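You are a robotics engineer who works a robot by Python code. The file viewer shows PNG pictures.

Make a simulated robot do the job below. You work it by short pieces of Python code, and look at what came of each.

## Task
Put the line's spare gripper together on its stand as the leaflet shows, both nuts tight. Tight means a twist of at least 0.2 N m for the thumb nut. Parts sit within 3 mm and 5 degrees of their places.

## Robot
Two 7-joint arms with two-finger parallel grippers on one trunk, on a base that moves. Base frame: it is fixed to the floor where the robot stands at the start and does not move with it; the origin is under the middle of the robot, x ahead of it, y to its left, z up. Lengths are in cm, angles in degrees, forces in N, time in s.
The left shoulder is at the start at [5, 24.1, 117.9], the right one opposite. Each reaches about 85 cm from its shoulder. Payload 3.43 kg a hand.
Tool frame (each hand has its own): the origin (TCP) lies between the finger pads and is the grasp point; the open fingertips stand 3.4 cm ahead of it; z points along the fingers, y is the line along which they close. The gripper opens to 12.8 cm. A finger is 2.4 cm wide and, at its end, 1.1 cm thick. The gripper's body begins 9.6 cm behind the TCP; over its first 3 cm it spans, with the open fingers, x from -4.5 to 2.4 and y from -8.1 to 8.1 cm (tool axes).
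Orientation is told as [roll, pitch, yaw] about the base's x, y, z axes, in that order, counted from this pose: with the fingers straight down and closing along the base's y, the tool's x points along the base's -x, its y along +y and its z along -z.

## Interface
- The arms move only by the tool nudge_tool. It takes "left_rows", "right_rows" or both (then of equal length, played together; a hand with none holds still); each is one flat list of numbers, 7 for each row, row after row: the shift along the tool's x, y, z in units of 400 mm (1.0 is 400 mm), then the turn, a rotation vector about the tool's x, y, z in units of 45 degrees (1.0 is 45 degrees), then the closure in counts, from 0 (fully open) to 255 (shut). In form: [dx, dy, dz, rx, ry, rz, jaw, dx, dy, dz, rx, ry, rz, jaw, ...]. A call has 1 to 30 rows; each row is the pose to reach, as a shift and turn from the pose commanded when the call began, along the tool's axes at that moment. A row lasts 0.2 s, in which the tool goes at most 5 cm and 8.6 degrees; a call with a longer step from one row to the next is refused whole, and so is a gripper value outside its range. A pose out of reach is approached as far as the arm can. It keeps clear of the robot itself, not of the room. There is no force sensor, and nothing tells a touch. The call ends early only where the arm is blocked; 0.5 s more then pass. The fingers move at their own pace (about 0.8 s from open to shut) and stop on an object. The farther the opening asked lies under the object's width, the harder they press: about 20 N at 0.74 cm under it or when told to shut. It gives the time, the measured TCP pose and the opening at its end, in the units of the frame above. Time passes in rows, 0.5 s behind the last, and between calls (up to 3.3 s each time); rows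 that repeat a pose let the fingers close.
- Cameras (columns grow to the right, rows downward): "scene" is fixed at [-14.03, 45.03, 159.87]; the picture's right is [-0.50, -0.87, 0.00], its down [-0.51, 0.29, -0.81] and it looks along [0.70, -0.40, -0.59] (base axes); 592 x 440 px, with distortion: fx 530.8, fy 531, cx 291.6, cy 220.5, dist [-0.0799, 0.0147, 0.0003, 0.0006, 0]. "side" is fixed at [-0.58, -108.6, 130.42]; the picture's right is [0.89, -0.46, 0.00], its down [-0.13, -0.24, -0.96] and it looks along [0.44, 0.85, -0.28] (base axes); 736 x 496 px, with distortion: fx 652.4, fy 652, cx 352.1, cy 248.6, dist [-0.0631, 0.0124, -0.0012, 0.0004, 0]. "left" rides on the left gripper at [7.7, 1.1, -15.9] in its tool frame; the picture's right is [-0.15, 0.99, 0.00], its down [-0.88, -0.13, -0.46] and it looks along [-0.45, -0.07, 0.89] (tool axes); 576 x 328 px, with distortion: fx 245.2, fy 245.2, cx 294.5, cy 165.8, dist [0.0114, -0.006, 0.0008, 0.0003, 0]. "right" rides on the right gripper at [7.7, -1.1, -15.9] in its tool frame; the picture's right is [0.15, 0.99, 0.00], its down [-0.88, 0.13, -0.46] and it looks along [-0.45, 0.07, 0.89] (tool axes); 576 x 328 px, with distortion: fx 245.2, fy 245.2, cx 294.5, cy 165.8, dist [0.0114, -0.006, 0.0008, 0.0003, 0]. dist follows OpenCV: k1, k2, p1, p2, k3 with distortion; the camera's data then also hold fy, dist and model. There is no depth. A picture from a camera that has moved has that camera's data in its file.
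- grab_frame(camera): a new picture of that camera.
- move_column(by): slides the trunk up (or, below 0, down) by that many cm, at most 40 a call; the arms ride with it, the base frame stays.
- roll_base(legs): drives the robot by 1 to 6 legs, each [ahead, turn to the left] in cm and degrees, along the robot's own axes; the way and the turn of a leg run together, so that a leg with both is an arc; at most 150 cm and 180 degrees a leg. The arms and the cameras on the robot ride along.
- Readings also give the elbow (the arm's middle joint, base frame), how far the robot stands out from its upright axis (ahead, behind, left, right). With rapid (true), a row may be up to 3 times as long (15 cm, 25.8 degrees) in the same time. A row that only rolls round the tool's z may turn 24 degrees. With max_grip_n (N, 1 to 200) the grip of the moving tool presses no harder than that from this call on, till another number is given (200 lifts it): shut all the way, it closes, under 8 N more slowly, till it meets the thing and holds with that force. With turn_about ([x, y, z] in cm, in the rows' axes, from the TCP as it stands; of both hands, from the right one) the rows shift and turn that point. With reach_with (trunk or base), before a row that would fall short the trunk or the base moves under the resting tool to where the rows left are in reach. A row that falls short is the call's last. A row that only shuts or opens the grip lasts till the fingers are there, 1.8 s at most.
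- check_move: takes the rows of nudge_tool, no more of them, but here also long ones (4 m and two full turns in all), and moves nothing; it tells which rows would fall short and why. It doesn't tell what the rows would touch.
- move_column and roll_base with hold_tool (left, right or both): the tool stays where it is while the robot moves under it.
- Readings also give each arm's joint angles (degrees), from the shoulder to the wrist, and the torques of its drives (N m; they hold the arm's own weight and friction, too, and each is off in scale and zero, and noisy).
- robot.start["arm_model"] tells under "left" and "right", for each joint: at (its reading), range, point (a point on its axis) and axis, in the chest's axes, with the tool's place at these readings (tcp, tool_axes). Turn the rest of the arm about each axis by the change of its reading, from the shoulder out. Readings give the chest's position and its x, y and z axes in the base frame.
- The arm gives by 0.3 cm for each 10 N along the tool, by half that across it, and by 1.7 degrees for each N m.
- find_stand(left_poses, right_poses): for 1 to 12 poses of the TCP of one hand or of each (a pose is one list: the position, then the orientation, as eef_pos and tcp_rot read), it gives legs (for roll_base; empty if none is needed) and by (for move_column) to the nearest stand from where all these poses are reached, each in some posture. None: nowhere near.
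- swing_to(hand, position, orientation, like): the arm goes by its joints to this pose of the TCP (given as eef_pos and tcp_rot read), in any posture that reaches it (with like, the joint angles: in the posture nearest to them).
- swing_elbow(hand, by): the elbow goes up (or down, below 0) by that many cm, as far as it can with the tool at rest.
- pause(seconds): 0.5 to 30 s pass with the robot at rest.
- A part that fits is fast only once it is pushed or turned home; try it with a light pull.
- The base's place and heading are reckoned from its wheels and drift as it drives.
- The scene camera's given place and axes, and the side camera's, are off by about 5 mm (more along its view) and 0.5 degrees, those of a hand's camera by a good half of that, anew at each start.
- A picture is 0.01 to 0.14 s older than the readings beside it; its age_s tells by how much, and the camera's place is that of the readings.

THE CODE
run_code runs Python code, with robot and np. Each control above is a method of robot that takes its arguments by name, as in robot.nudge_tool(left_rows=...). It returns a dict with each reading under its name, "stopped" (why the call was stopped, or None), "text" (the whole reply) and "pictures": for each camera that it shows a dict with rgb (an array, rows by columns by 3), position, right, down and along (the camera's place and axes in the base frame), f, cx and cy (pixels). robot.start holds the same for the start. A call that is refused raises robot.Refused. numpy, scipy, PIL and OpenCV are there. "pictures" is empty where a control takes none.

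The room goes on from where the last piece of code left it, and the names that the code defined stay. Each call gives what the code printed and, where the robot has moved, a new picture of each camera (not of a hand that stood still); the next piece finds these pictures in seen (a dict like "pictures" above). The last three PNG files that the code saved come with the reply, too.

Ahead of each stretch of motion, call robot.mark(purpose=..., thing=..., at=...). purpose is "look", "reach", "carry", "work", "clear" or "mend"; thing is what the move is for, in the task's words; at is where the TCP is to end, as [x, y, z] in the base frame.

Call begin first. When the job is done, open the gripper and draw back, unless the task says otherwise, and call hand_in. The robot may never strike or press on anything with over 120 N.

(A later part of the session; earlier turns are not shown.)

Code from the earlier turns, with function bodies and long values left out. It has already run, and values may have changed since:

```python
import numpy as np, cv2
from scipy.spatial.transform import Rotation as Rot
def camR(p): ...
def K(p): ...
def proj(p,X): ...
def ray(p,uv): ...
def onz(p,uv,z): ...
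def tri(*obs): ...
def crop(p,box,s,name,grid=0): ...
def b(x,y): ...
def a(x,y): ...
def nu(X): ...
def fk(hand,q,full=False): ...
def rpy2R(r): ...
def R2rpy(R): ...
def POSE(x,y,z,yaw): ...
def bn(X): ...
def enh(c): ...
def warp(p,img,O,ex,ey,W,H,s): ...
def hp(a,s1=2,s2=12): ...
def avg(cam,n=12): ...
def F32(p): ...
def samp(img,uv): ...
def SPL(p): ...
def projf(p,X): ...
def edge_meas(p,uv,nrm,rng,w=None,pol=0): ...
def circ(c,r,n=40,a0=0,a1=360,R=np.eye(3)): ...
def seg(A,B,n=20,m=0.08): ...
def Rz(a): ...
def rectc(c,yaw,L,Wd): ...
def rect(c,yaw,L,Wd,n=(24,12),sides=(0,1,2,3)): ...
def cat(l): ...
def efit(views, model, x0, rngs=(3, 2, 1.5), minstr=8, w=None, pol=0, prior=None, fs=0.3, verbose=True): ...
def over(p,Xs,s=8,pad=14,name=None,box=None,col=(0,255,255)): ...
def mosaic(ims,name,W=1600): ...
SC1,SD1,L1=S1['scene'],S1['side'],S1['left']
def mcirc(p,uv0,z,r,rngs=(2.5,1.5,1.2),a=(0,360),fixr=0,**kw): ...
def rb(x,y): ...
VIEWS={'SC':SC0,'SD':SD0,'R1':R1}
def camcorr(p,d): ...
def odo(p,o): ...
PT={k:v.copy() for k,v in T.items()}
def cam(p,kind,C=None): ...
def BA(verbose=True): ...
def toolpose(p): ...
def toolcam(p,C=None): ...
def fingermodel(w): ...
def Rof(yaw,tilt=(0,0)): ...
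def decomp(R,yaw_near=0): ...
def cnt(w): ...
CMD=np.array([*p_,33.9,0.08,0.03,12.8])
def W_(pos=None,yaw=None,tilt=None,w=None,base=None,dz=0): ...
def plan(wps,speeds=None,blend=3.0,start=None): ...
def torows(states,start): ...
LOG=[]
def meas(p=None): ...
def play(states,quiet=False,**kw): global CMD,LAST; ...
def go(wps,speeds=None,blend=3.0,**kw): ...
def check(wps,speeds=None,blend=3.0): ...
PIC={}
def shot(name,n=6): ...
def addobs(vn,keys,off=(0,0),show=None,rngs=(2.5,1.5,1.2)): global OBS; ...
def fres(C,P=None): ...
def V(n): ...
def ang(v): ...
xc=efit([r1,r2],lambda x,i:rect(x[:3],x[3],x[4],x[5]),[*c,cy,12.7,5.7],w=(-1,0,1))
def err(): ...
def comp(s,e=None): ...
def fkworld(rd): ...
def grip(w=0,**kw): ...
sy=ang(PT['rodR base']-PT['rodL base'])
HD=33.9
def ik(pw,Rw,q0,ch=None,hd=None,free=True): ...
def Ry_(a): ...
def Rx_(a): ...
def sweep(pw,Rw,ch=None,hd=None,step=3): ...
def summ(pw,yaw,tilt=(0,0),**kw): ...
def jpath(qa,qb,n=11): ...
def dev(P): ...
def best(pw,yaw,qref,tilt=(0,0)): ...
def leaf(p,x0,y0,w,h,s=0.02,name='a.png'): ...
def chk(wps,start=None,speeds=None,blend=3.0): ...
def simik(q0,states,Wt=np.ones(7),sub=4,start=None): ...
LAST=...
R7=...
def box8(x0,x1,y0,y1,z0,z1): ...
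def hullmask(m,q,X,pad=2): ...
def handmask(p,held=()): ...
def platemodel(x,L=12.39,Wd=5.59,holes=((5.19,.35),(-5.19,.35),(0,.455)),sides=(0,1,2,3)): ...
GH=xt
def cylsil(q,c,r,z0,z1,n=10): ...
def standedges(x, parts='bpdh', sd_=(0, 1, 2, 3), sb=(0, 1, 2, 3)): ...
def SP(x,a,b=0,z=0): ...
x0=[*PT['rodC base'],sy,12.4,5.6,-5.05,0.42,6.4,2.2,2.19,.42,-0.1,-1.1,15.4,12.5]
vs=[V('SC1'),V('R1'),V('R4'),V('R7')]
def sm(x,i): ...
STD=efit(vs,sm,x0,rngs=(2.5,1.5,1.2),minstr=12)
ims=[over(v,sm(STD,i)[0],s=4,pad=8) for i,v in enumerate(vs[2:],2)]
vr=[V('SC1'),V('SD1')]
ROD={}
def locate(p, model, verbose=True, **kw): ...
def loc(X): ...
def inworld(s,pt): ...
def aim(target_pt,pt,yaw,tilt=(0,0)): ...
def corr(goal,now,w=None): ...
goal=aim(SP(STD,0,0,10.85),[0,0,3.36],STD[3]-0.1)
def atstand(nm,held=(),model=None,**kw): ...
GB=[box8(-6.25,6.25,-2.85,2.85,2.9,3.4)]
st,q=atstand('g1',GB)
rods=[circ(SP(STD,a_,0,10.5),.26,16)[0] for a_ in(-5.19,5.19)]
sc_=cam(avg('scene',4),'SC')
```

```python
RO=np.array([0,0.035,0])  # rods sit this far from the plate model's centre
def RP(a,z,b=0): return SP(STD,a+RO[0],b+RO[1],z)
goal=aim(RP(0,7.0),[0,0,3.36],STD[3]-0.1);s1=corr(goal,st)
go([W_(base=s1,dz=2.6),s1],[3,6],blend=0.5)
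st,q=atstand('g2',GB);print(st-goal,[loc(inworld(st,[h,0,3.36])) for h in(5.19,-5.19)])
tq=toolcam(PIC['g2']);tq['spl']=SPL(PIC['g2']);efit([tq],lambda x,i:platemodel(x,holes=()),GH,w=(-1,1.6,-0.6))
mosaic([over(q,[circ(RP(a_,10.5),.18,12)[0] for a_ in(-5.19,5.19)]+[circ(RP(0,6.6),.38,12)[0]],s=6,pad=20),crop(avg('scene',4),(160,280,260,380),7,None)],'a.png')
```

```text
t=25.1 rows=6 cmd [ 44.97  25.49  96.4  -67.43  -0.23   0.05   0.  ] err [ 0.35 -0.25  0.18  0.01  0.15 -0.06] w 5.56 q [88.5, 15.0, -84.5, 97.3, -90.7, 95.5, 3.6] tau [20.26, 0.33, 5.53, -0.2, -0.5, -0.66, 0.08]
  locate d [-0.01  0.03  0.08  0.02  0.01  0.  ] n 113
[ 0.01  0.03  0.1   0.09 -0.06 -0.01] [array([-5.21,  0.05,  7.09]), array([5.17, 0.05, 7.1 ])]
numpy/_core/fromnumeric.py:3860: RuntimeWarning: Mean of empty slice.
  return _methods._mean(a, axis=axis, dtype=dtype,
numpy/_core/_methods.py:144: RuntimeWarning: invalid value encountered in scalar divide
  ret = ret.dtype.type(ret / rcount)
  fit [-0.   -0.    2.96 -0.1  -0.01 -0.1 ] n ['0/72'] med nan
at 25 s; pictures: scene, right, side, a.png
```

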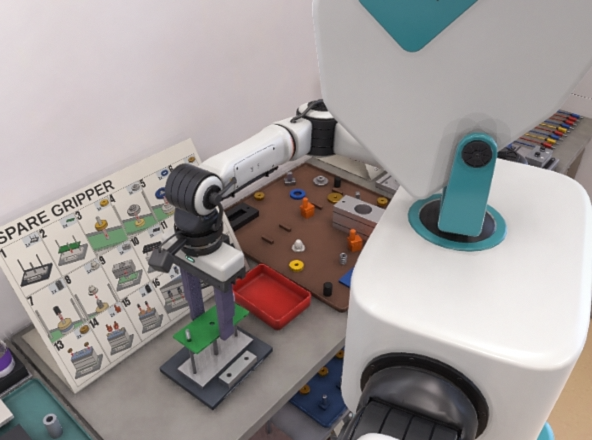

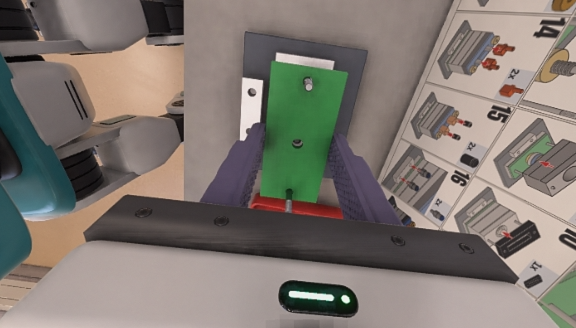

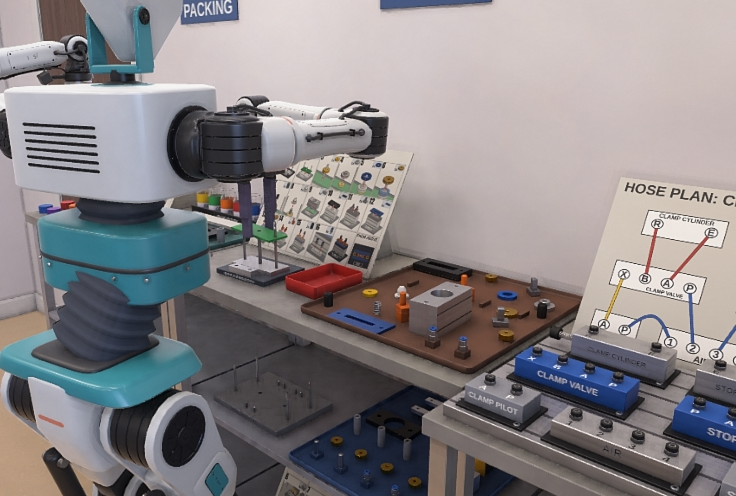

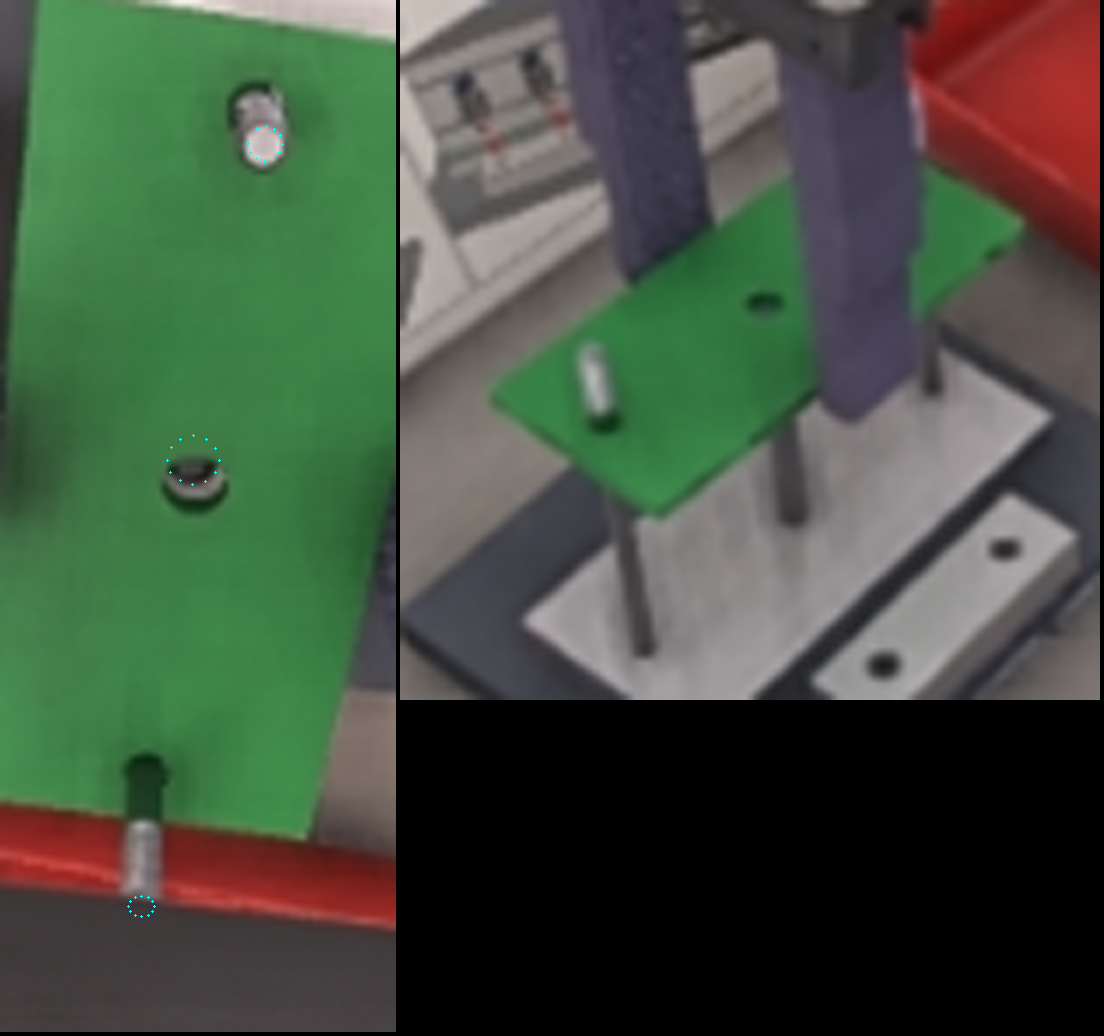

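```python
def TC(p):
    tq=toolcam(p);tq['spl']=SPL(p);tq['mask']=None;return tq
for nm in('g1','g2'):
    x=efit([TC(PIC[nm])],lambda x,i:platemodel(x,holes=((0,.455),)),GH,w=(-1,1.6,-0.6))
mosaic([over(TC(PIC[nm]),platemodel(GH)[0],s=6,pad=8) for nm in('g1','g2')],'a.png')
```

```text
fit [-0.   -0.    2.96 -0.43 -0.01 -0.12] n ['93/96'] med 0.09
  fit [-0.    0.    2.94 -0.29  4.69  0.1 ] n ['94/96'] med 0.11
at 25 s; pictures: a.png
```

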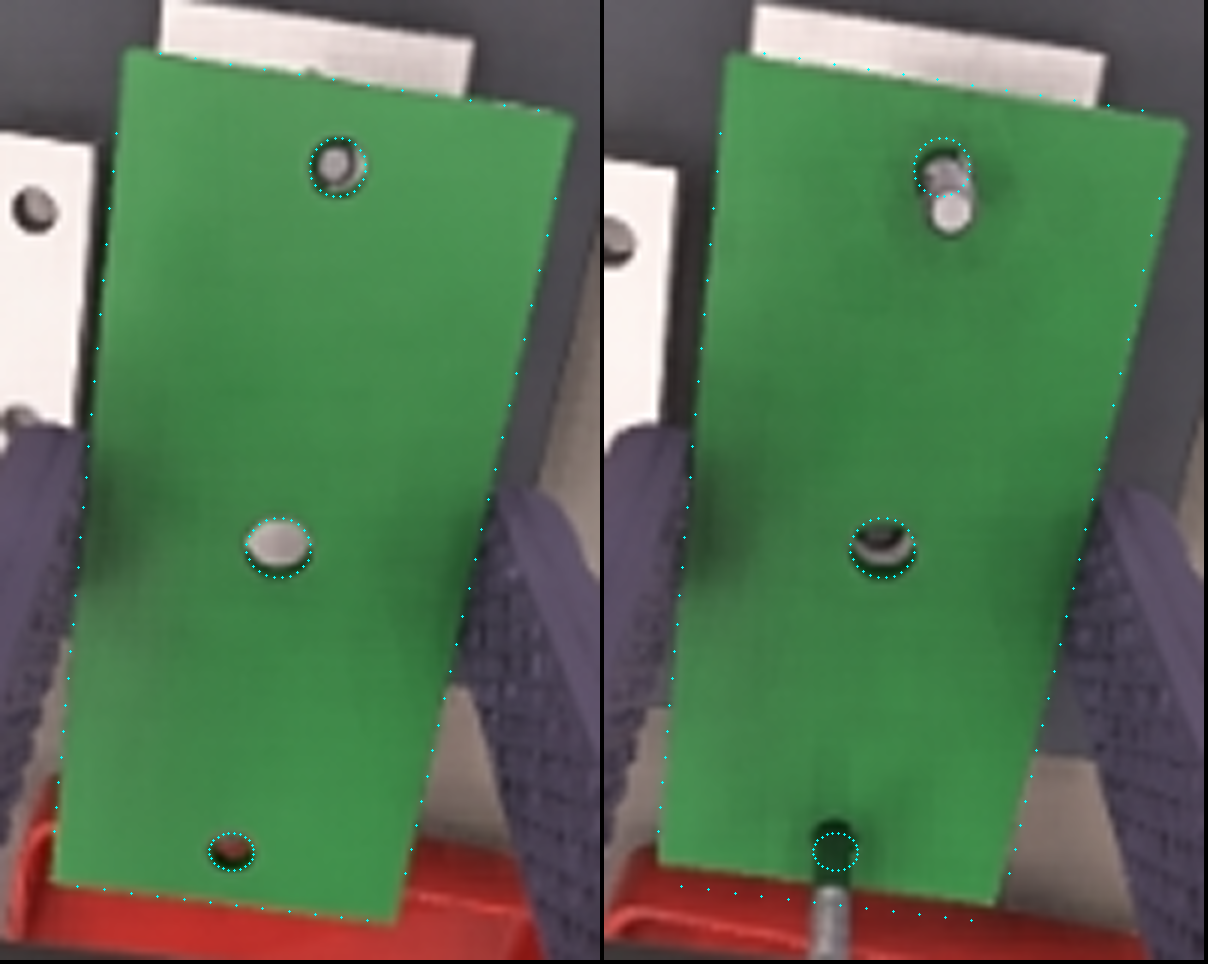

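```python
def tau(n=8):
    L=[robot.grab_frame(camera='right') for i in range(n)]
    return L
r=robot.grab_frame(camera='right');print([k for k in r.keys()])
def wrench(rd,t0=(-0.03,-0.06,0.0),lever=26.8):
    p,R,ps,ax=fk('right',rd['right_joint angles'],True);A=Rz(HD);a=ax[4:7]@A.T
    M=-np.linalg.solve(a,np.array(rd['right_joint torques'][4:7])-t0)
    Ml=Rz(STD[3]).T@M;return Ml,np.array([-Ml[1],Ml[0]])/lever*100
for c,m,rd in LOG: print(rd['time'],rd['right_joint torques'],*wrench(rd))
```

```text
['stopped', 'text', 'taken', 'pictures']
6.3 [17.69, 7.82, 3.89, -2.42, 0.03, -0.12, 0.07] [-0.04 -0.06  0.07] [ 0.21 -0.14]
8.3 [18.21, 6.5, 3.63, -2.16, 0.02, -0.07, -0.04] [ 0.04 -0.09 -0.04] [0.32 0.15]
9.6 [18.74, 5.71, 3.48, -2.11, -0.03, -0.04, -0.01] [ 0.02  0.   -0.01] [-0.01  0.08]
12.3 [19.41, -0.32, 4.67, -1.32, -0.03, -0.15, -0.06] [-0.01 -0.09 -0.06] [ 0.34 -0.03]
14.0 [10.0, 9.23, 4.25, -1.74, 0.0, 0.04, 0.05] [0.08 0.07 0.05] [-0.27  0.29]
15.4 [5.49, 12.28, 3.9, -0.67, -0.01, -0.07, 0.09] [ 0.03 -0.05  0.09] [0.17 0.13]
17.6 [7.13, 6.42, 4.58, 0.03, -0.04, -0.09, -0.06] [-0.03 -0.01 -0.06] [ 0.05 -0.12]
22.7 [19.78, 0.92, 5.33, -0.08, -0.13, -0.12, -0.02] [-0.1  -0.07 -0.02] [ 0.25 -0.37]
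23.6 [20.74, -0.88, 5.23, -0.24, -0.09, 0.02, -0.03] [-0.07  0.08 -0.03] [-0.28 -0.26]
25.1 [20.26, 0.33, 5.53, -0.2, -0.5, -0.66, 0.08] [-0.43 -0.63  0.08] [ 2.34 -1.59]
at 25 s; pictures: none, as the robot has not moved
```

```python
def aimR(target_pt,pt,R):
    y,t=decomp(R,CMD[3]);return np.array([*(np.array(target_pt)-R@np.array(pt,float)),y,*t])
RO=np.array([0.04,0.005,0])
Rg=Rof(STD[3]+0.1)@Ry_(-4.5)
s1=corr(aimR(RP(0,7.15),[0,0,3.14],Rg),st);goal=aimR(RP(0,5.8),[0,0,3.14],Rg)
go([s1,corr(goal,st)],[2,2.5],blend=0.2)
st,q=atstand('g3',GB);print(st-goal,loc(inworld(st,[0,0,3.14])),wrench(LAST))
GH2=efit([TC(PIC['g3'])],lambda x,i:platemodel(x,holes=()),[0,0,2.94,0,4.7,0],w=(-1,1.6,-0.6))
over(q,[circ(RP(a_,10.5),.18,12)[0] for a_ in(-5.19,5.19)]+[circ(RP(0,6.6),.38,12)[0]],s=6,pad=20,name='a.png');
```

```text
t=26.6 rows=6 cmd [ 44.85  25.65  94.87 -67.32  -4.32  -1.68   0.  ] err [ 0.45 -0.22  0.25  0.01  0.11 -0.27] w 5.56 q [88.3, 11.5, -87.1, 94.0, -91.4, 97.3, 3.7] tau [20.03, -0.34, 5.17, -0.02, -0.07, 0.17, 0.0]
  locate d [-0.06  0.02 -0.02 -0.   -0.01 -0.03] n 116
[ 0.05  0.02 -0.02 -0.03 -0.07 -0.22] [0.05 0.07 5.78] (array([-0.06,  0.23, -0.  ]), array([-0.85, -0.21]))
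  fit [ 0.    0.    2.93 -0.24  4.69  0.12] n ['71/72'] med 0.1
at 27 s; pictures: scene, right, side, a.png
```

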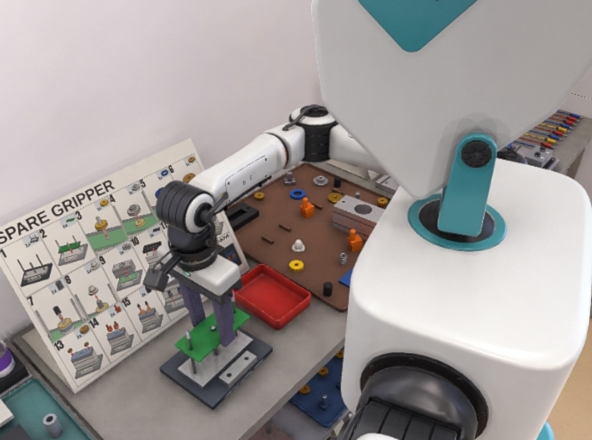

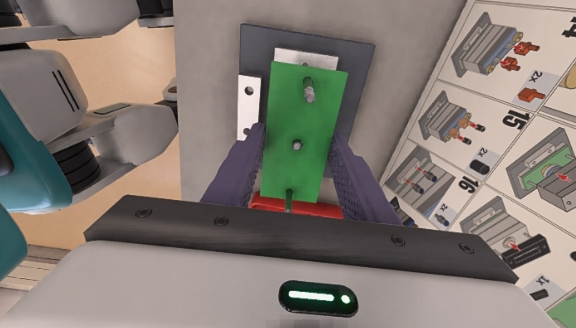

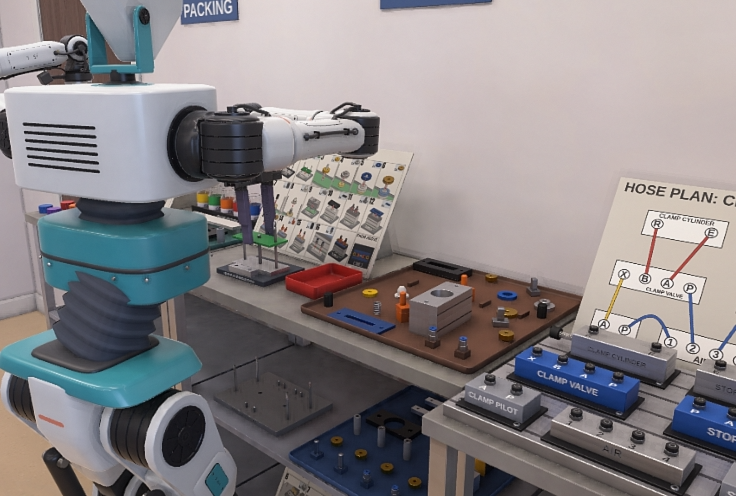

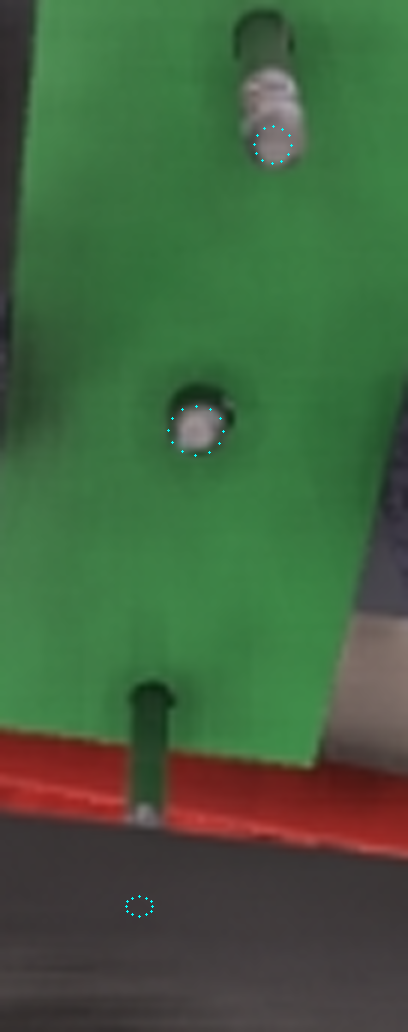

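```python
goal=aimR(RP(0,0.88,0.01),[0,0,3.14],Rg)
go([corr(goal,st)],[5])
st,q=atstand('g4',GB);print(st-goal,loc(inworld(st,[0,0,3.14])),wrench(LAST))
GH2=efit([TC(PIC['g4'])],lambda x,i:platemodel(x,holes=()),GH2,w=(-1,1.6,-0.6))
if abs(GH2[2]-2.94)<0.15 and abs(GH2[4]-4.7)<2:
    robot.mark(purpose='clear',thing='green gasket',at=[float(CMD[0]),float(CMD[1]),101.5])
    grip(6.8)
    g5=shot('g5');g5['mask']=handmask(g5)
    st,q=locate(g5,standedges(STD,'phd'))
    xs=efit([q],lambda x,i:rect(x[:3],x[3],12.39,5.59),[*RP(0,0.4),STD[3]],w=(-1,1.6,-0.6));print('gasket at',loc(xs[:3]),xs[3]-STD[3])
Y=PT['yellow'];rY=efit([V('R2'),V('R3'),V('R6')],lambda x,i:circ(x[:3],x[3]),[*Y,1.43],w=(1,1,-1))
print(chk([W_(dz=11),W_([Y[0],Y[1],96],-67,(0,0)),W_([Y[0],Y[1],88],-67,(0,0)),W_([Y[0],Y[1],96],-67,(0,0)),W_([51.5,10.5,101.8],-67,(0,0)),W_([45.3,25.3,101],-67,(0,0))]))
```

```text
t=28.3 rows=7 cmd [ 44.81  25.63  89.98 -67.29  -4.25  -1.46   0.  ] err [ 0.38 -0.06  0.29  0.06  0.4  -0.33] w 5.56 q [83.9, 11.8, -90.7, 93.7, -96.0, 92.8, 3.2] tau [19.81, 1.4, 4.77, 0.46, -0.06, 0.74, -0.03]
  locate d [ 0.02 -0.01  0.03 -0.38 -0.05 -0.27] n 92
[-0.02  0.01  0.15 -0.18 -0.09 -0.08] [0.03 0.01 1.03] (array([-0.08,  0.8 , -0.03]), array([-2.97, -0.28]))
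  fit [-0.01  0.01  2.97 -0.38  4.66  0.12] n ['71/72'] med 0.09
t=29.1 rows=1 cmd [ 44.81  25.63  89.98 -67.29  -4.25  -1.46   6.8 ] err [ 0.53 -0.39  0.24  0.03  0.36 -0.37] w 6.75 q [83.9, 12.1, -90.7, 94.0, -96.0, 92.9, 3.3] tau [20.4, -1.1, 5.03, 0.4, 0.05, 0.06, -0.03]
  locate d [-0.05 -0.01  0.07 -0.02  0.   -0.07] n 99
  fit [ 45.3   25.22  86.63 -67.32] n ['71/72'] med 0.2
gasket at [0.02 0.03 0.43] 0.0870527780548116
  fit [59.75  0.5  84.96  1.49] n ['40/40', '40/40', '40/40'] med 0.1
every row is in reach
at 29 s; pictures: scene, right, side
```

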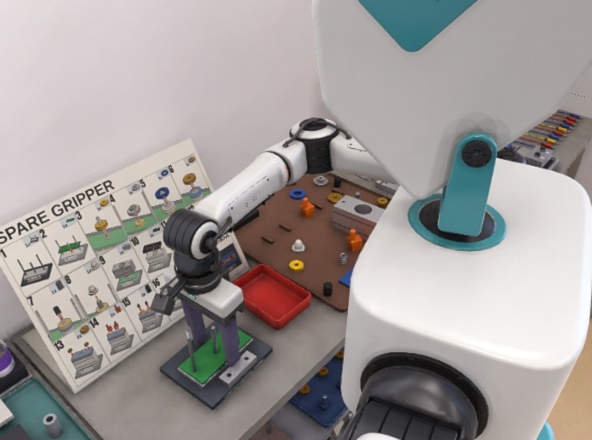

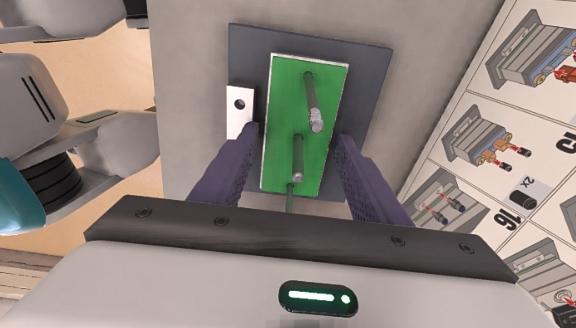

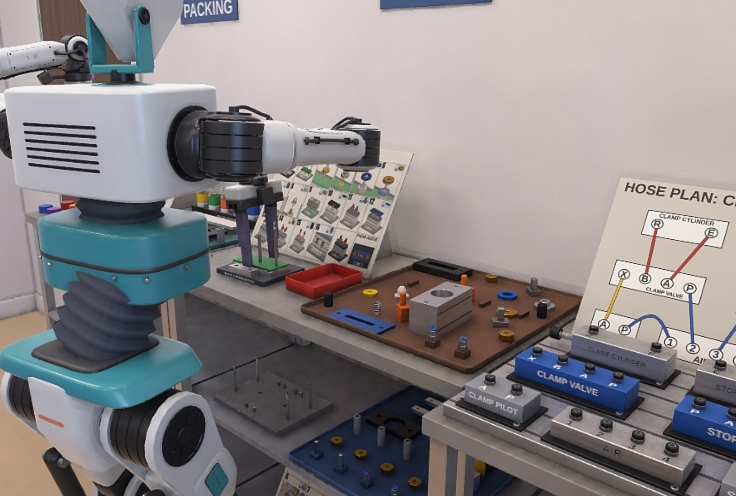

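```python
CMD[:6]+=np.array([0.25,-0.18,0.2,0,0.25,-0.05])
YS=STD[3]
def SW(a,b,z,**kw): return W_(list(SP(STD,a,b,0)[:2])+[z],**kw)
robot.mark(purpose='reach',thing='yellow bumper',at=[float(rY[0]),float(rY[1]),87.85])
wp=[SW(0.3,0,94,tilt=(0,0),yaw=YS),SW(11,0.3,95,tilt=(0,0),yaw=YS,w=6),W_([rY[0],rY[1],93],YS,(0,0),4.6),W_([rY[0],rY[1],89.4],YS,(0,0),4.6)]
go(wp,[12,22,22,10],blend=[2.5,4,3])
def atmat(nm,keys=(),held=()):
    p=shot(nm);p['mask']=handmask(p,held);SPL(p);q=cam(p,'R');return meas(p),q
st,q=atmat('y0')
x=efit([q],lambda x,i:circ([x[0],x[1],rY[2]],x[2]),[rY[0],rY[1],1.49],w=(1,1,-1))
print(st,wrench(LAST))
```

```text
t=32.3 rows=12 cmd [ 59.75   0.5   89.4  -67.41   0.     0.     4.6 ] err [-0.01  0.07  0.02  0.02 -0.17 -0.09] w 4.56 q [80.4, 65.8, -87.7, 117.0, -96.6, 86.2, -27.3] tau [15.06, 1.82, 4.96, 0.58, 0.04, 0.04, -0.04]
  fit [59.77  0.51  1.49] n ['40/40'] med 0.12
[ 59.74   0.57  89.42 -67.39  -0.17  -0.09] (array([ 0.11,  0.06, -0.04]), array([-0.21,  0.41]))
at 32 s; pictures: scene, right, side
```

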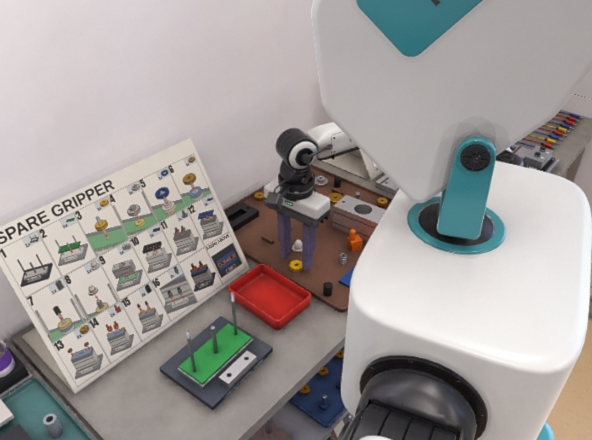

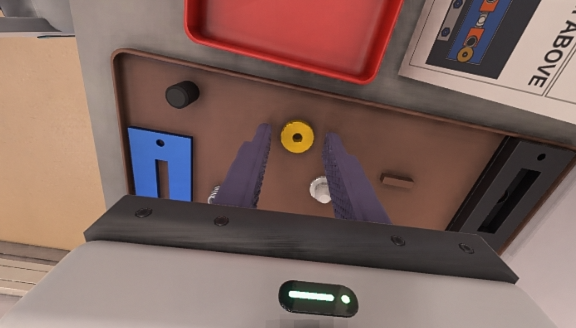

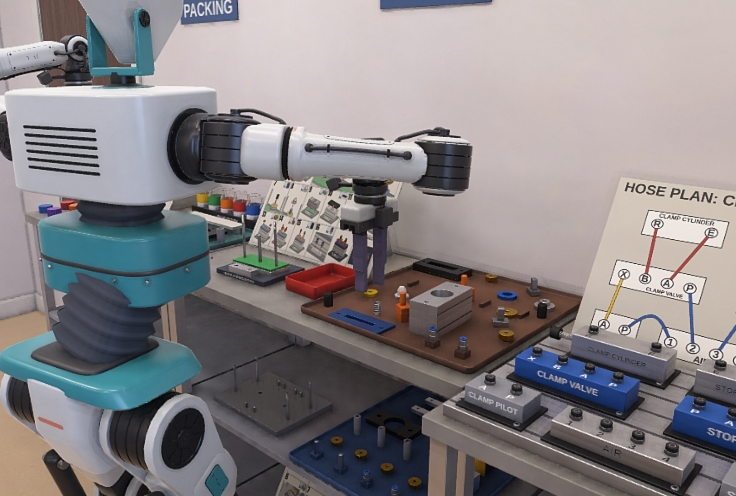

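```python
leaf(PIC['y0'],33,20.5,9,8.5,0.012,'b.png')
def descend_grip(goal,st,v=4,w=0,**kw):
    s=corr(goal,st);S=plan([s],[v]);e=S[-1].copy();e[6]=w
    return play(np.vstack([S,S[-1],e]),**kw)
descend_grip(np.array([x[0],x[1],87.85,YS,0,0]),st)
def inhand(nm,r,z,rh=None,w=None,show=True,ztop=None,**kw):
    p=shot(nm);tq=TC(p)
    def mod(x,i):
        l=[circ([x[0],x[1],x[2]],r,14,-50,50),circ([x[0],x[1],x[2]],r,14,130,230)]
        if rh: l.append(circ([x[0],x[1],x[2]],rh,24))
        return cat(l)
    x=efit([tq],mod,[0,0,z],w=w,prior=lambda x:(x[2]-z)/0.03,**kw)
    if show: inhand.im=over(tq,mod(x,0)[0],s=9,pad=10)
    return x
m=meas();YH=inhand('y1',1.49,m[2]-84.96,0.445,w=(1,1,-1));im0=inhand.im
EST=np.array([0.15,-0.1,0.03,0,0,-0.1])  # usual tracking error at the stand
def carry_to(goal,vias,last=3.0,speeds=None,e=None):
    g=W_(goal[:3],goal[3],goal[4:6]);g[:6]-=EST if e is None else e
    wps=list(vias)+[W_(base=g,dz=last),g];t=chk(wps)
    if not t.startswith('every'): print(t);return False
    go(wps,speeds or [14]+[22]*(len(wps)-2)+[8],blend=[3]+[4]*(len(wps)-3)+[min(last*0.5,2.5)]);return True
if 2.7<LAST['right_gripper_width']<3.1:
    goal=aim(RP(0,7.1),[YH[0],YH[1],YH[2]+0.6],YS)
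    robot.mark(purpose='carry',thing='yellow bumper',at=[float(goal[0]),float(goal[1]),90.1])
    carry_to(goal,[W_(dz=6),SW(10,0.8,101.6)],last=4.6)
    def cylpts(c,r,h): return np.vstack([circ(c,r,16)[0],circ(np.array(c)+[0,0,h],r,16)[0]])
    def heldcyl(H,r,h): return [cylpts(H,r,h)]
    SM=standedges(STD,'phd');SM=cat([SM,rect(RP(0,0.42,0.02),STD[3]+0.09,12.39,5.59)])
    st,q=atstand('y2',heldcyl(YH,1.5,0.6),SM);print(st-goal,loc(inworld(st,YH+[0,0,0.6])),wrench(LAST))
    mosaic([im0,over(q,circ(RP(0,6.6),.38,12)[0],s=9,pad=28)],'a.png')
```

```text
t=34.4 rows=6 cmd [ 59.79   0.44  87.83 -67.43   0.17   0.09   0.  ] err [ 0.02  0.01  0.06  0.08  0.11 -0.4 ] w 2.83 q [78.5, 66.1, -88.5, 116.7, -98.6, 83.9, -27.6] tau [13.85, 1.18, 4.75, 0.42, -0.03, -0.04, 0.0]
  fit [0.1  0.01 2.93] n ['52/52'] med 0.2
t=37.5 rows=14 cmd [ 45.17  25.19  96.79 -67.41   0.     0.1    0.  ] err [ 0.17 -0.06 -0.22 -0.08  0.04  0.02] w 2.83 q [91.2, 15.6, -86.8, 97.8, -88.3, 93.4, 3.7] tau [20.18, -0.49, 5.28, -0.14, -0.04, -0.08, -0.01]
  locate d [ 0.   -0.02  0.03 -0.03 -0.05 -0.01] n 180
[ 0.04  0.02 -0.21 -0.09  0.01  0.07] [0.04 0.04 6.89] (array([-0.01, -0.02, -0.01]), array([ 0.08, -0.03]))
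at 38 s; pictures: scene, right, side, b.png, a.png
```

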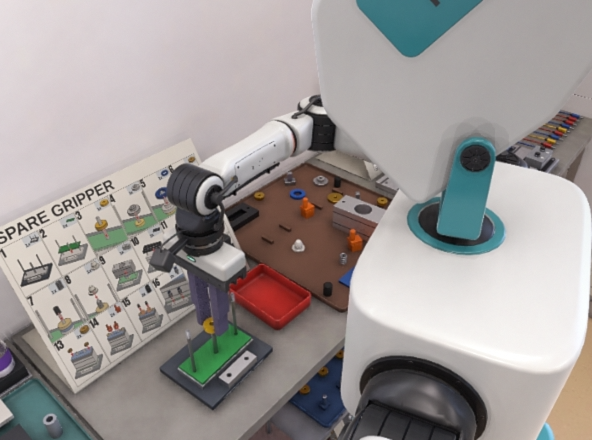

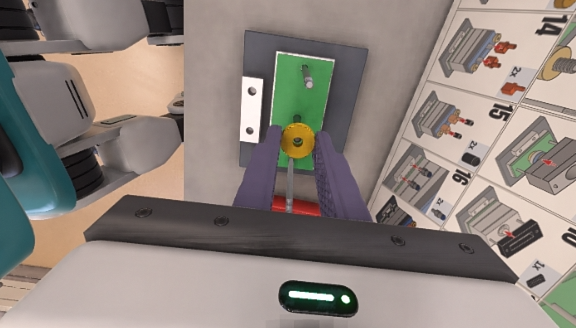

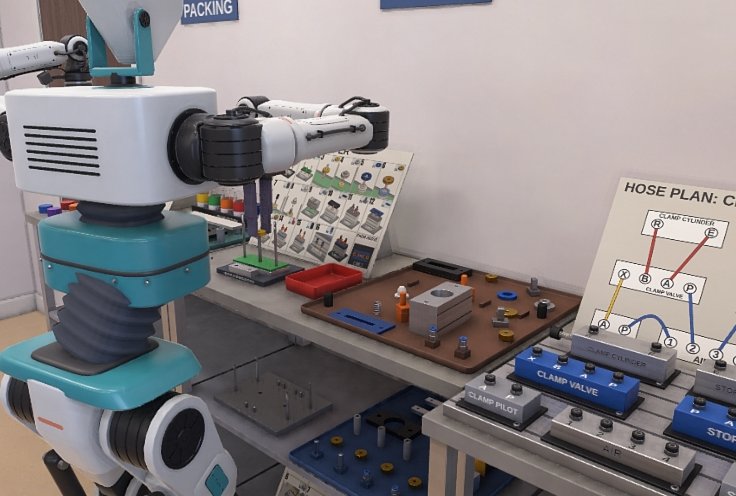

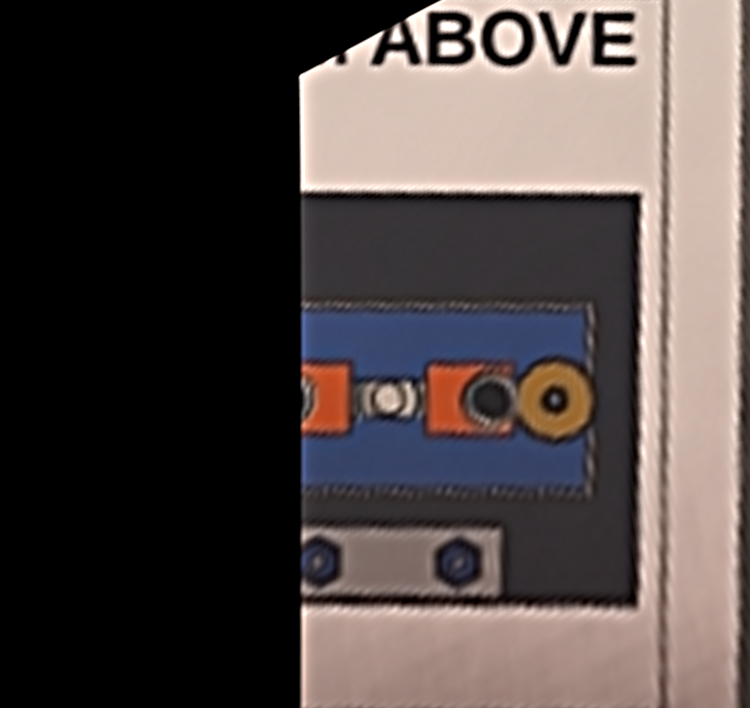

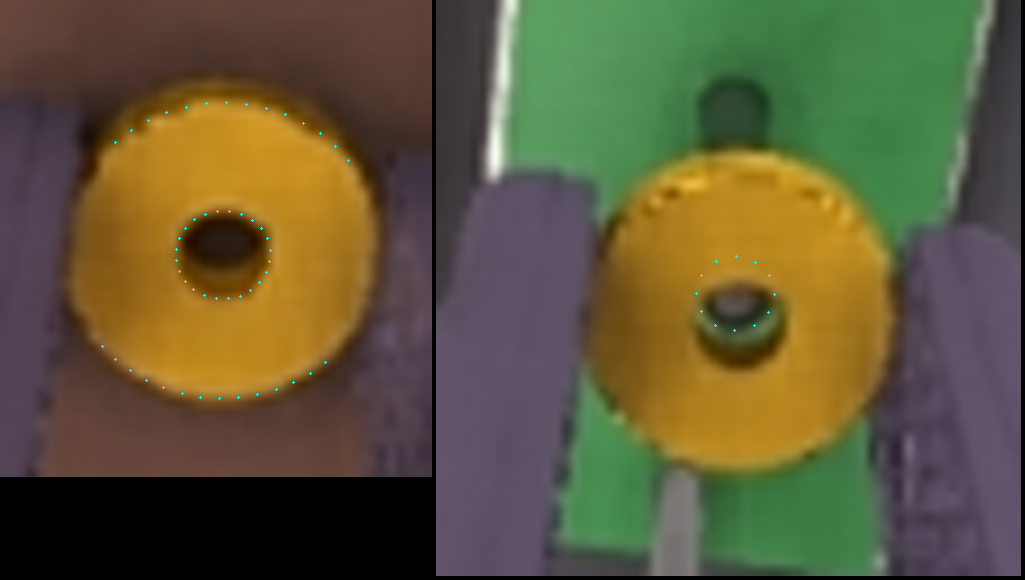

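```python
def lower(nm,H,h,r,z,v=4,yaw=None,dxy=(0,0),model=None,**kw):
    global st,q,goal
    goal=aim(RP(dxy[0],z,dxy[1]),np.array(H)+[0,0,h],YS if yaw is None else yaw)
    go([corr(goal,st)],[v],**kw)
    st,q=atstand(nm,heldcyl(H,r,h),SM if model is None else model)
    print('  off goal',st-goal,'part bottom',loc(inworld(st,np.array(H)+[0,0,h])),'side load',wrench(LAST)[1])
lower('y3',YH,0.6,1.5,4.0,v=3.5)
inhand('y3b',1.49,YH[2],None,w=(1,1,-1));mosaic([inhand.im],'a.png')
```

```text
t=39.4 rows=7 cmd [ 45.13  25.18  93.91 -67.32  -0.01   0.03   0.  ] err [ 0.07  0.07  0.02 -0.1  -0.04  0.07] w 2.83 q [88.7, 15.6, -88.9, 98.0, -91.1, 91.0, 3.8] tau [19.77, 0.0, 5.16, 0.29, -0.09, -0.2, 0.06]
  locate d [ 0.03 -0.08 -0.04  0.01 -0.16 -0.07] n 178
  off goal [-0.05  0.07  0.18 -0.08 -0.05 -0.06] part bottom [-0.04 -0.01  4.18] side load [ 0.54 -0.19]
  fit [ 0.11 -0.04  2.93] n ['18/28'] med 0.23
at 39 s; pictures: scene, right, side, a.png
```

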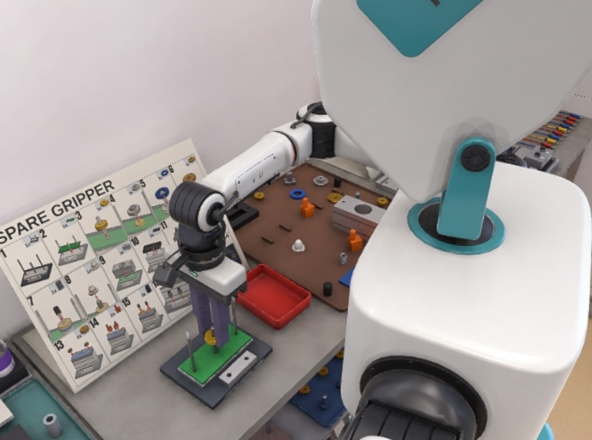

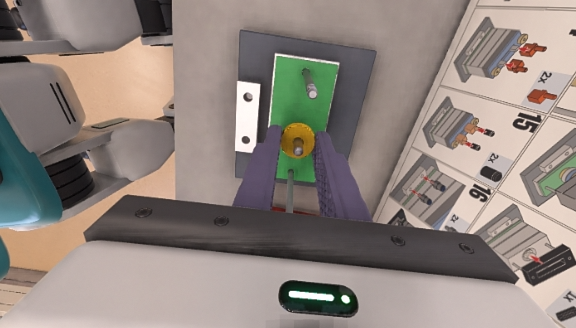

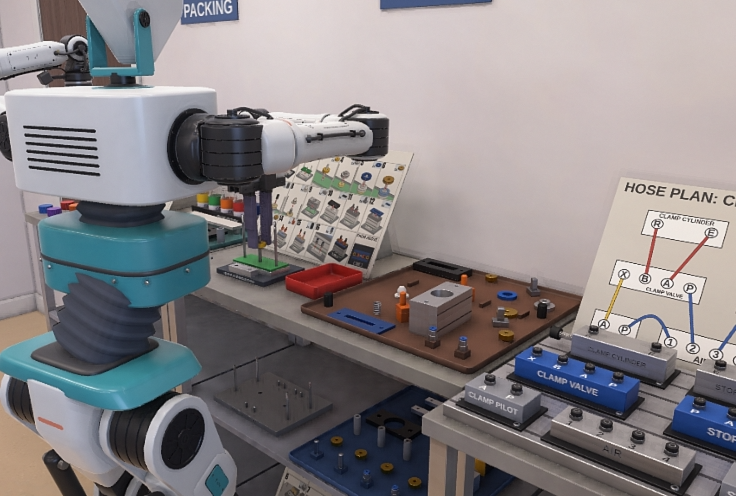

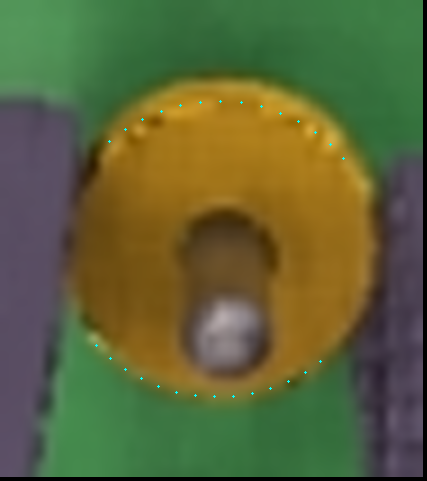

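```python
lower('y4',YH,0.6,1.5,0.47,v=4)
robot.mark(purpose='clear',thing='yellow bumper',at=[float(CMD[0]),float(CMD[1]),94])
grip(4.2)
p=shot('y5');p['mask']=handmask(p);st,q=locate(p,SM)
x=efit([q],lambda x,i:circ(x[:3],1.49,24,200,390),[*RP(0,1.02)],w=(1,0,-0.5),prior=lambda x:(x[:2]-RP(0,0)[:2])/0.05);print(loc(x))
ims=[over(q,circ(RP(0,1.02),1.49)[0],s=7)]
r1,s0,d0,r6=V('R1'),V('SC'),V('SD'),V('R6')
c=PT['piston']
for v in (r1,s0,d0): ims.append(over(v,[circ(c,.95,24)[0],circ([c[0],c[1],84.95],1.9,24)[0]],s=11,pad=6))
c=PT['blue ring']
for v in (r6,d0): ims.append(over(v,[circ(c,1.03,24)[0],circ(c,1.9,24)[0]],s=11,pad=6))
c=PT['brass']
for v in (r1,): ims.append(over(v,[circ(c,.45,24)[0],circ(c,1.9,24)[0]],s=11,pad=6))
mosaic(ims,'a.png')
```

```text
t=41.0 rows=7 cmd [ 45.18  25.11  90.2  -67.25   0.04   0.09   0.  ] err [ 0.11 -0.03  0.09 -0.21  0.12 -0.02] w 2.83 q [85.4, 15.8, -91.5, 97.9, -94.8, 87.8, 3.7] tau [17.55, -1.29, 3.58, 0.62, 0.2, 0.13, 0.09]
  locate d [ 0.05  0.03  0.12  0.02 -0.01 -0.19] n 160
  off goal [ 0.01  0.    0.21 -0.23  0.18  0.06] part bottom [0.03 0.02 0.68] side load [-0.76  0.8 ]
t=42.0 rows=1 cmd [ 45.18  25.11  90.2  -67.25   0.04   0.09   4.2 ] err [ 0.12 -0.1   0.05 -0.22  0.1  -0.03] w 4.21 q [85.4, 15.9, -91.6, 98.0, -94.8, 87.8, 3.7] tau [18.44, -0.98, 4.45, 0.25, -0.05, 0.0, 0.0]
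  locate d [ 0.1   0.02  0.07 -0.02  0.06 -0.13] n 152
  fit [45.27 25.19 87.4 ] n ['20/24'] med 0.19
[ 0.04 -0.01  1.2 ]
at 42 s; pictures: scene, right, side, a.png
```

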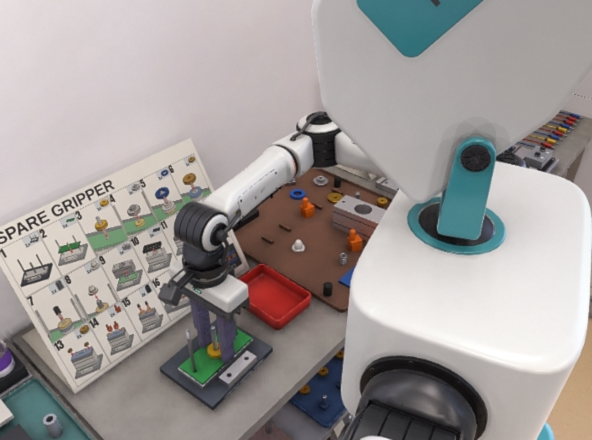

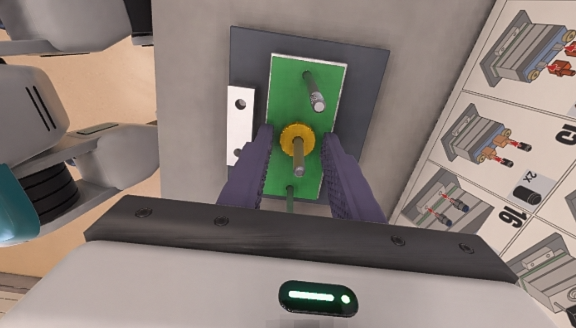

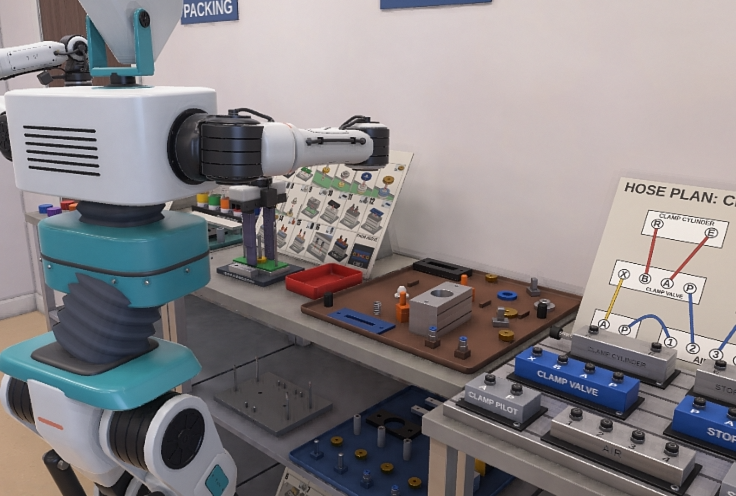

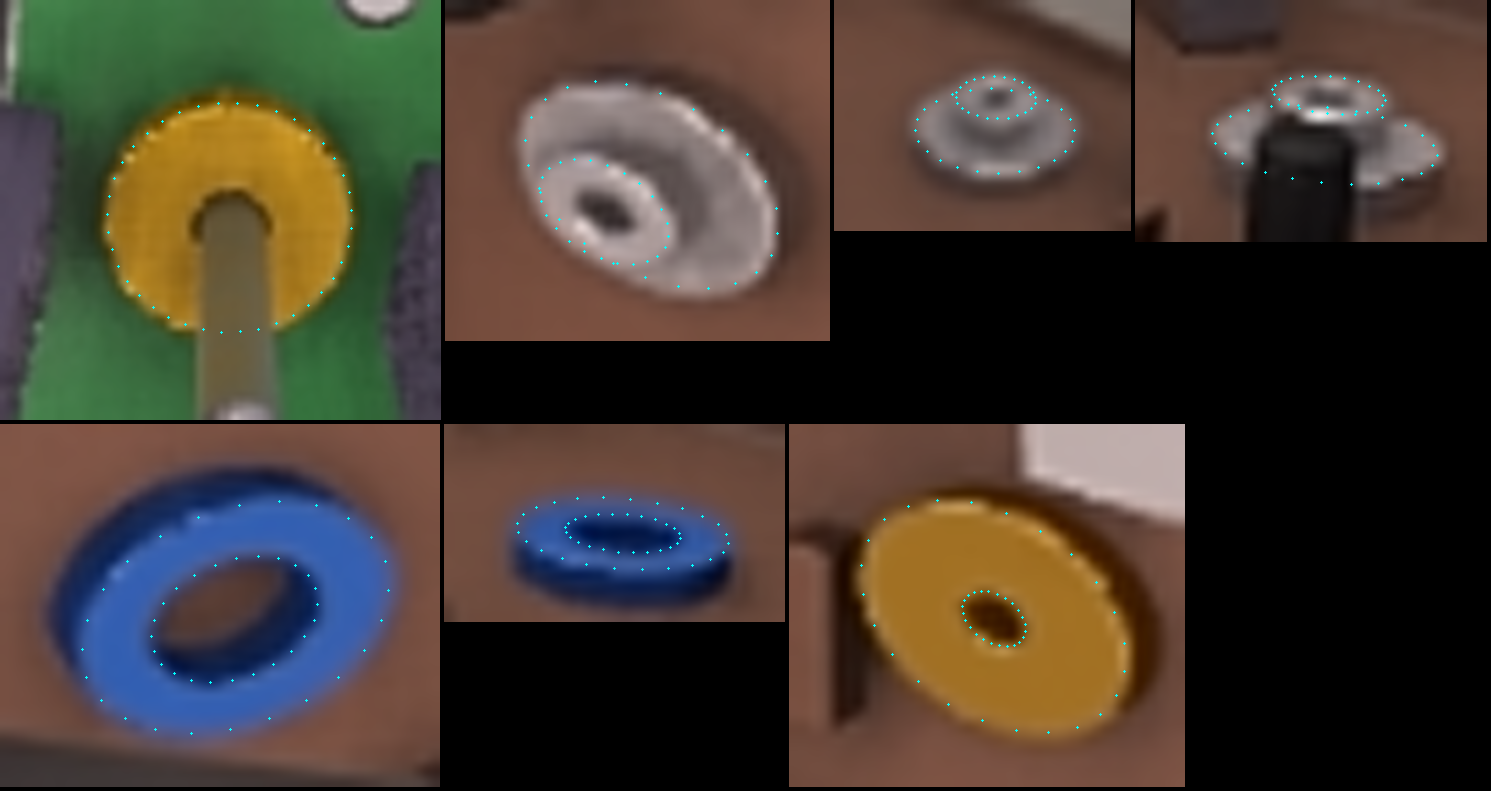

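```python
def HV(nm):
    p=PIC[nm];SPL(p);return cam(p,'R')
hv=[HV(n) for n in('R7','g1','g2','g3','g4','g5','y2','y3','y4','y5')]
def sm2(x,i):
    l=[standedges(x,'bphd' if i<3 else 'phd')]
    if i>=5: l.append(rect(SP(x,x[16],x[17],x[18]),x[3]+x[19],12.39,5.59))
    return cat(l)
X2=efit(hv,sm2,[*STD,0.03,0.03,0.42,0.09],rngs=(1.5,1.2),minstr=12,prior=lambda x:[(x[4]-12.76)/.02,(x[5]-5.97)/.02,x[12]/0.03])
print(np.round(STD,3))
sd_=cam(avg('side',10),'SD');sc_=cam(avg('scene',10),'SC')
mosaic([over(v,[circ(RP(0,1.05),1.49,20)[0],rectc(RP(0,.42),YS,12.39,5.59),rectc(SP(STD,0,0,0),YS,12.76,5.97)],s=13,pad=5,col=(255,0,0)) for v in(sd_,sc_)],'a.png',1900)
```

```text
fit [ 45.2   25.34  88.89 -67.41  12.76   5.97  -5.03  -2.04   7.03   2.12   2.16   0.43  -0.    -3.55  15.37  12.68   0.08   0.01  -2.18  -0.19] n ['131/240', '119/240', '115/240', '105/168', '59/168', '140/240', '182/240', '170/240', '163/240', '152/240'] med 0.28
[ 45.27  25.23  86.19 -67.41  12.76   5.97  -5.07   0.38   7.18   2.2    2.19   0.41   0.01  -1.1   15.61  12.78]
at 42 s; pictures: a.png
```

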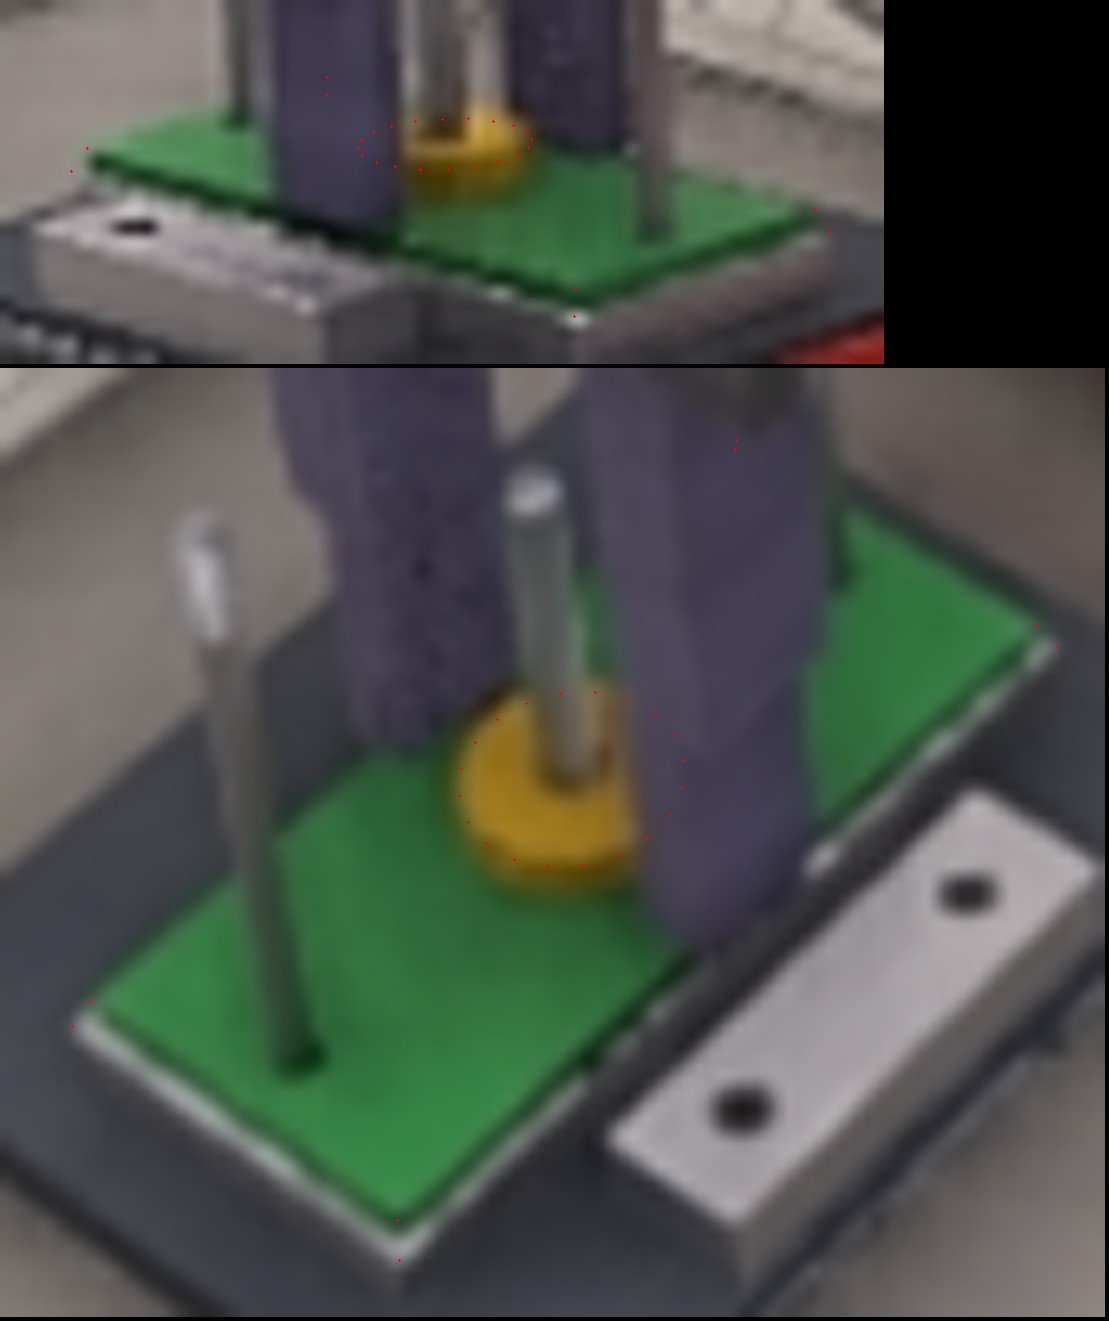

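```python
r2,r3=V('R2'),V('R3')
print('cover bottom');efit([r2,r3],lambda x,i:rect([xc[0],xc[1],x[0]],xc[3],12.39,5.59,sides=(0,)),[84.22],rngs=(1.2,1.0),w=(1,0,0))
print('guide bottom');efit([r2,r3,r6],lambda x,i:rect([*(PT['blk hL']+PT['blk hR'])[:2]/2,x[0]],ang(PT['blk hR']-PT['blk hL']),12.39,5.59,sides=(2,)),[84.22],rngs=(1.2,1.0),w=(1,0,0))
c=PT['blue ring'];a0=ang(r6['position']-c)
print('ring bottom');efit([r6],lambda x,i:circ([c[0],c[1],x[0]],1.97,16,a0-50,a0+50),[84.22],rngs=(1.2,1.0),w=(1,0,-1))
MAT=84.22
P_=PT['piston']
robot.mark(purpose='reach',thing='grey piston',at=[float(P_[0]),float(P_[1]),88.45])
YP=-60
wp=[SW(0.1,0,95,yaw=YS,tilt=(0,0)),SW(11,0.2,96.5),W_([P_[0],P_[1],95.5],YP,(0,0),3.6),W_([P_[0],P_[1],90.6],YP,(0,0),3.6)]
t=chk(wp+[W_([P_[0],P_[1],88.3],YP),W_([P_[0],P_[1],96],YP),SW(10,0.8,102),SW(0,0,102)]);print(t)
if t.startswith('every'):
    go(wp,[12,22,23,10],blend=[2.5,4,3.5])
    st,q=atmat('p0');VIEWS['Rp0']=PIC['p0']
    over(q,[np.array([PT[k] for k in PT])],s=3,box=(60,0,540,230),name='a.png');
```

```text
cover bottom
  fit [84.28] n ['24/24', '24/24'] med 0.1
guide bottom
  fit [84.25] n ['23/24', '24/24', '21/24'] med 0.1
ring bottom
  fit [84.29] n ['16/16'] med 0.09
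every row is in reach
t=46.3 rows=20 cmd [ 85.42 -22.02  90.6  -60.     0.     0.     3.6 ] err [ 0.27 -0.33 -0.08 -0.07 -0.12 -0.09] w 3.61 q [82.9, 63.0, -85.7, 43.3, -91.0, 86.1, -105.8] tau [17.24, 2.85, 3.46, 0.22, -0.07, -0.1, 0.06]
at 46 s; pictures: scene, right, side, a.png
```

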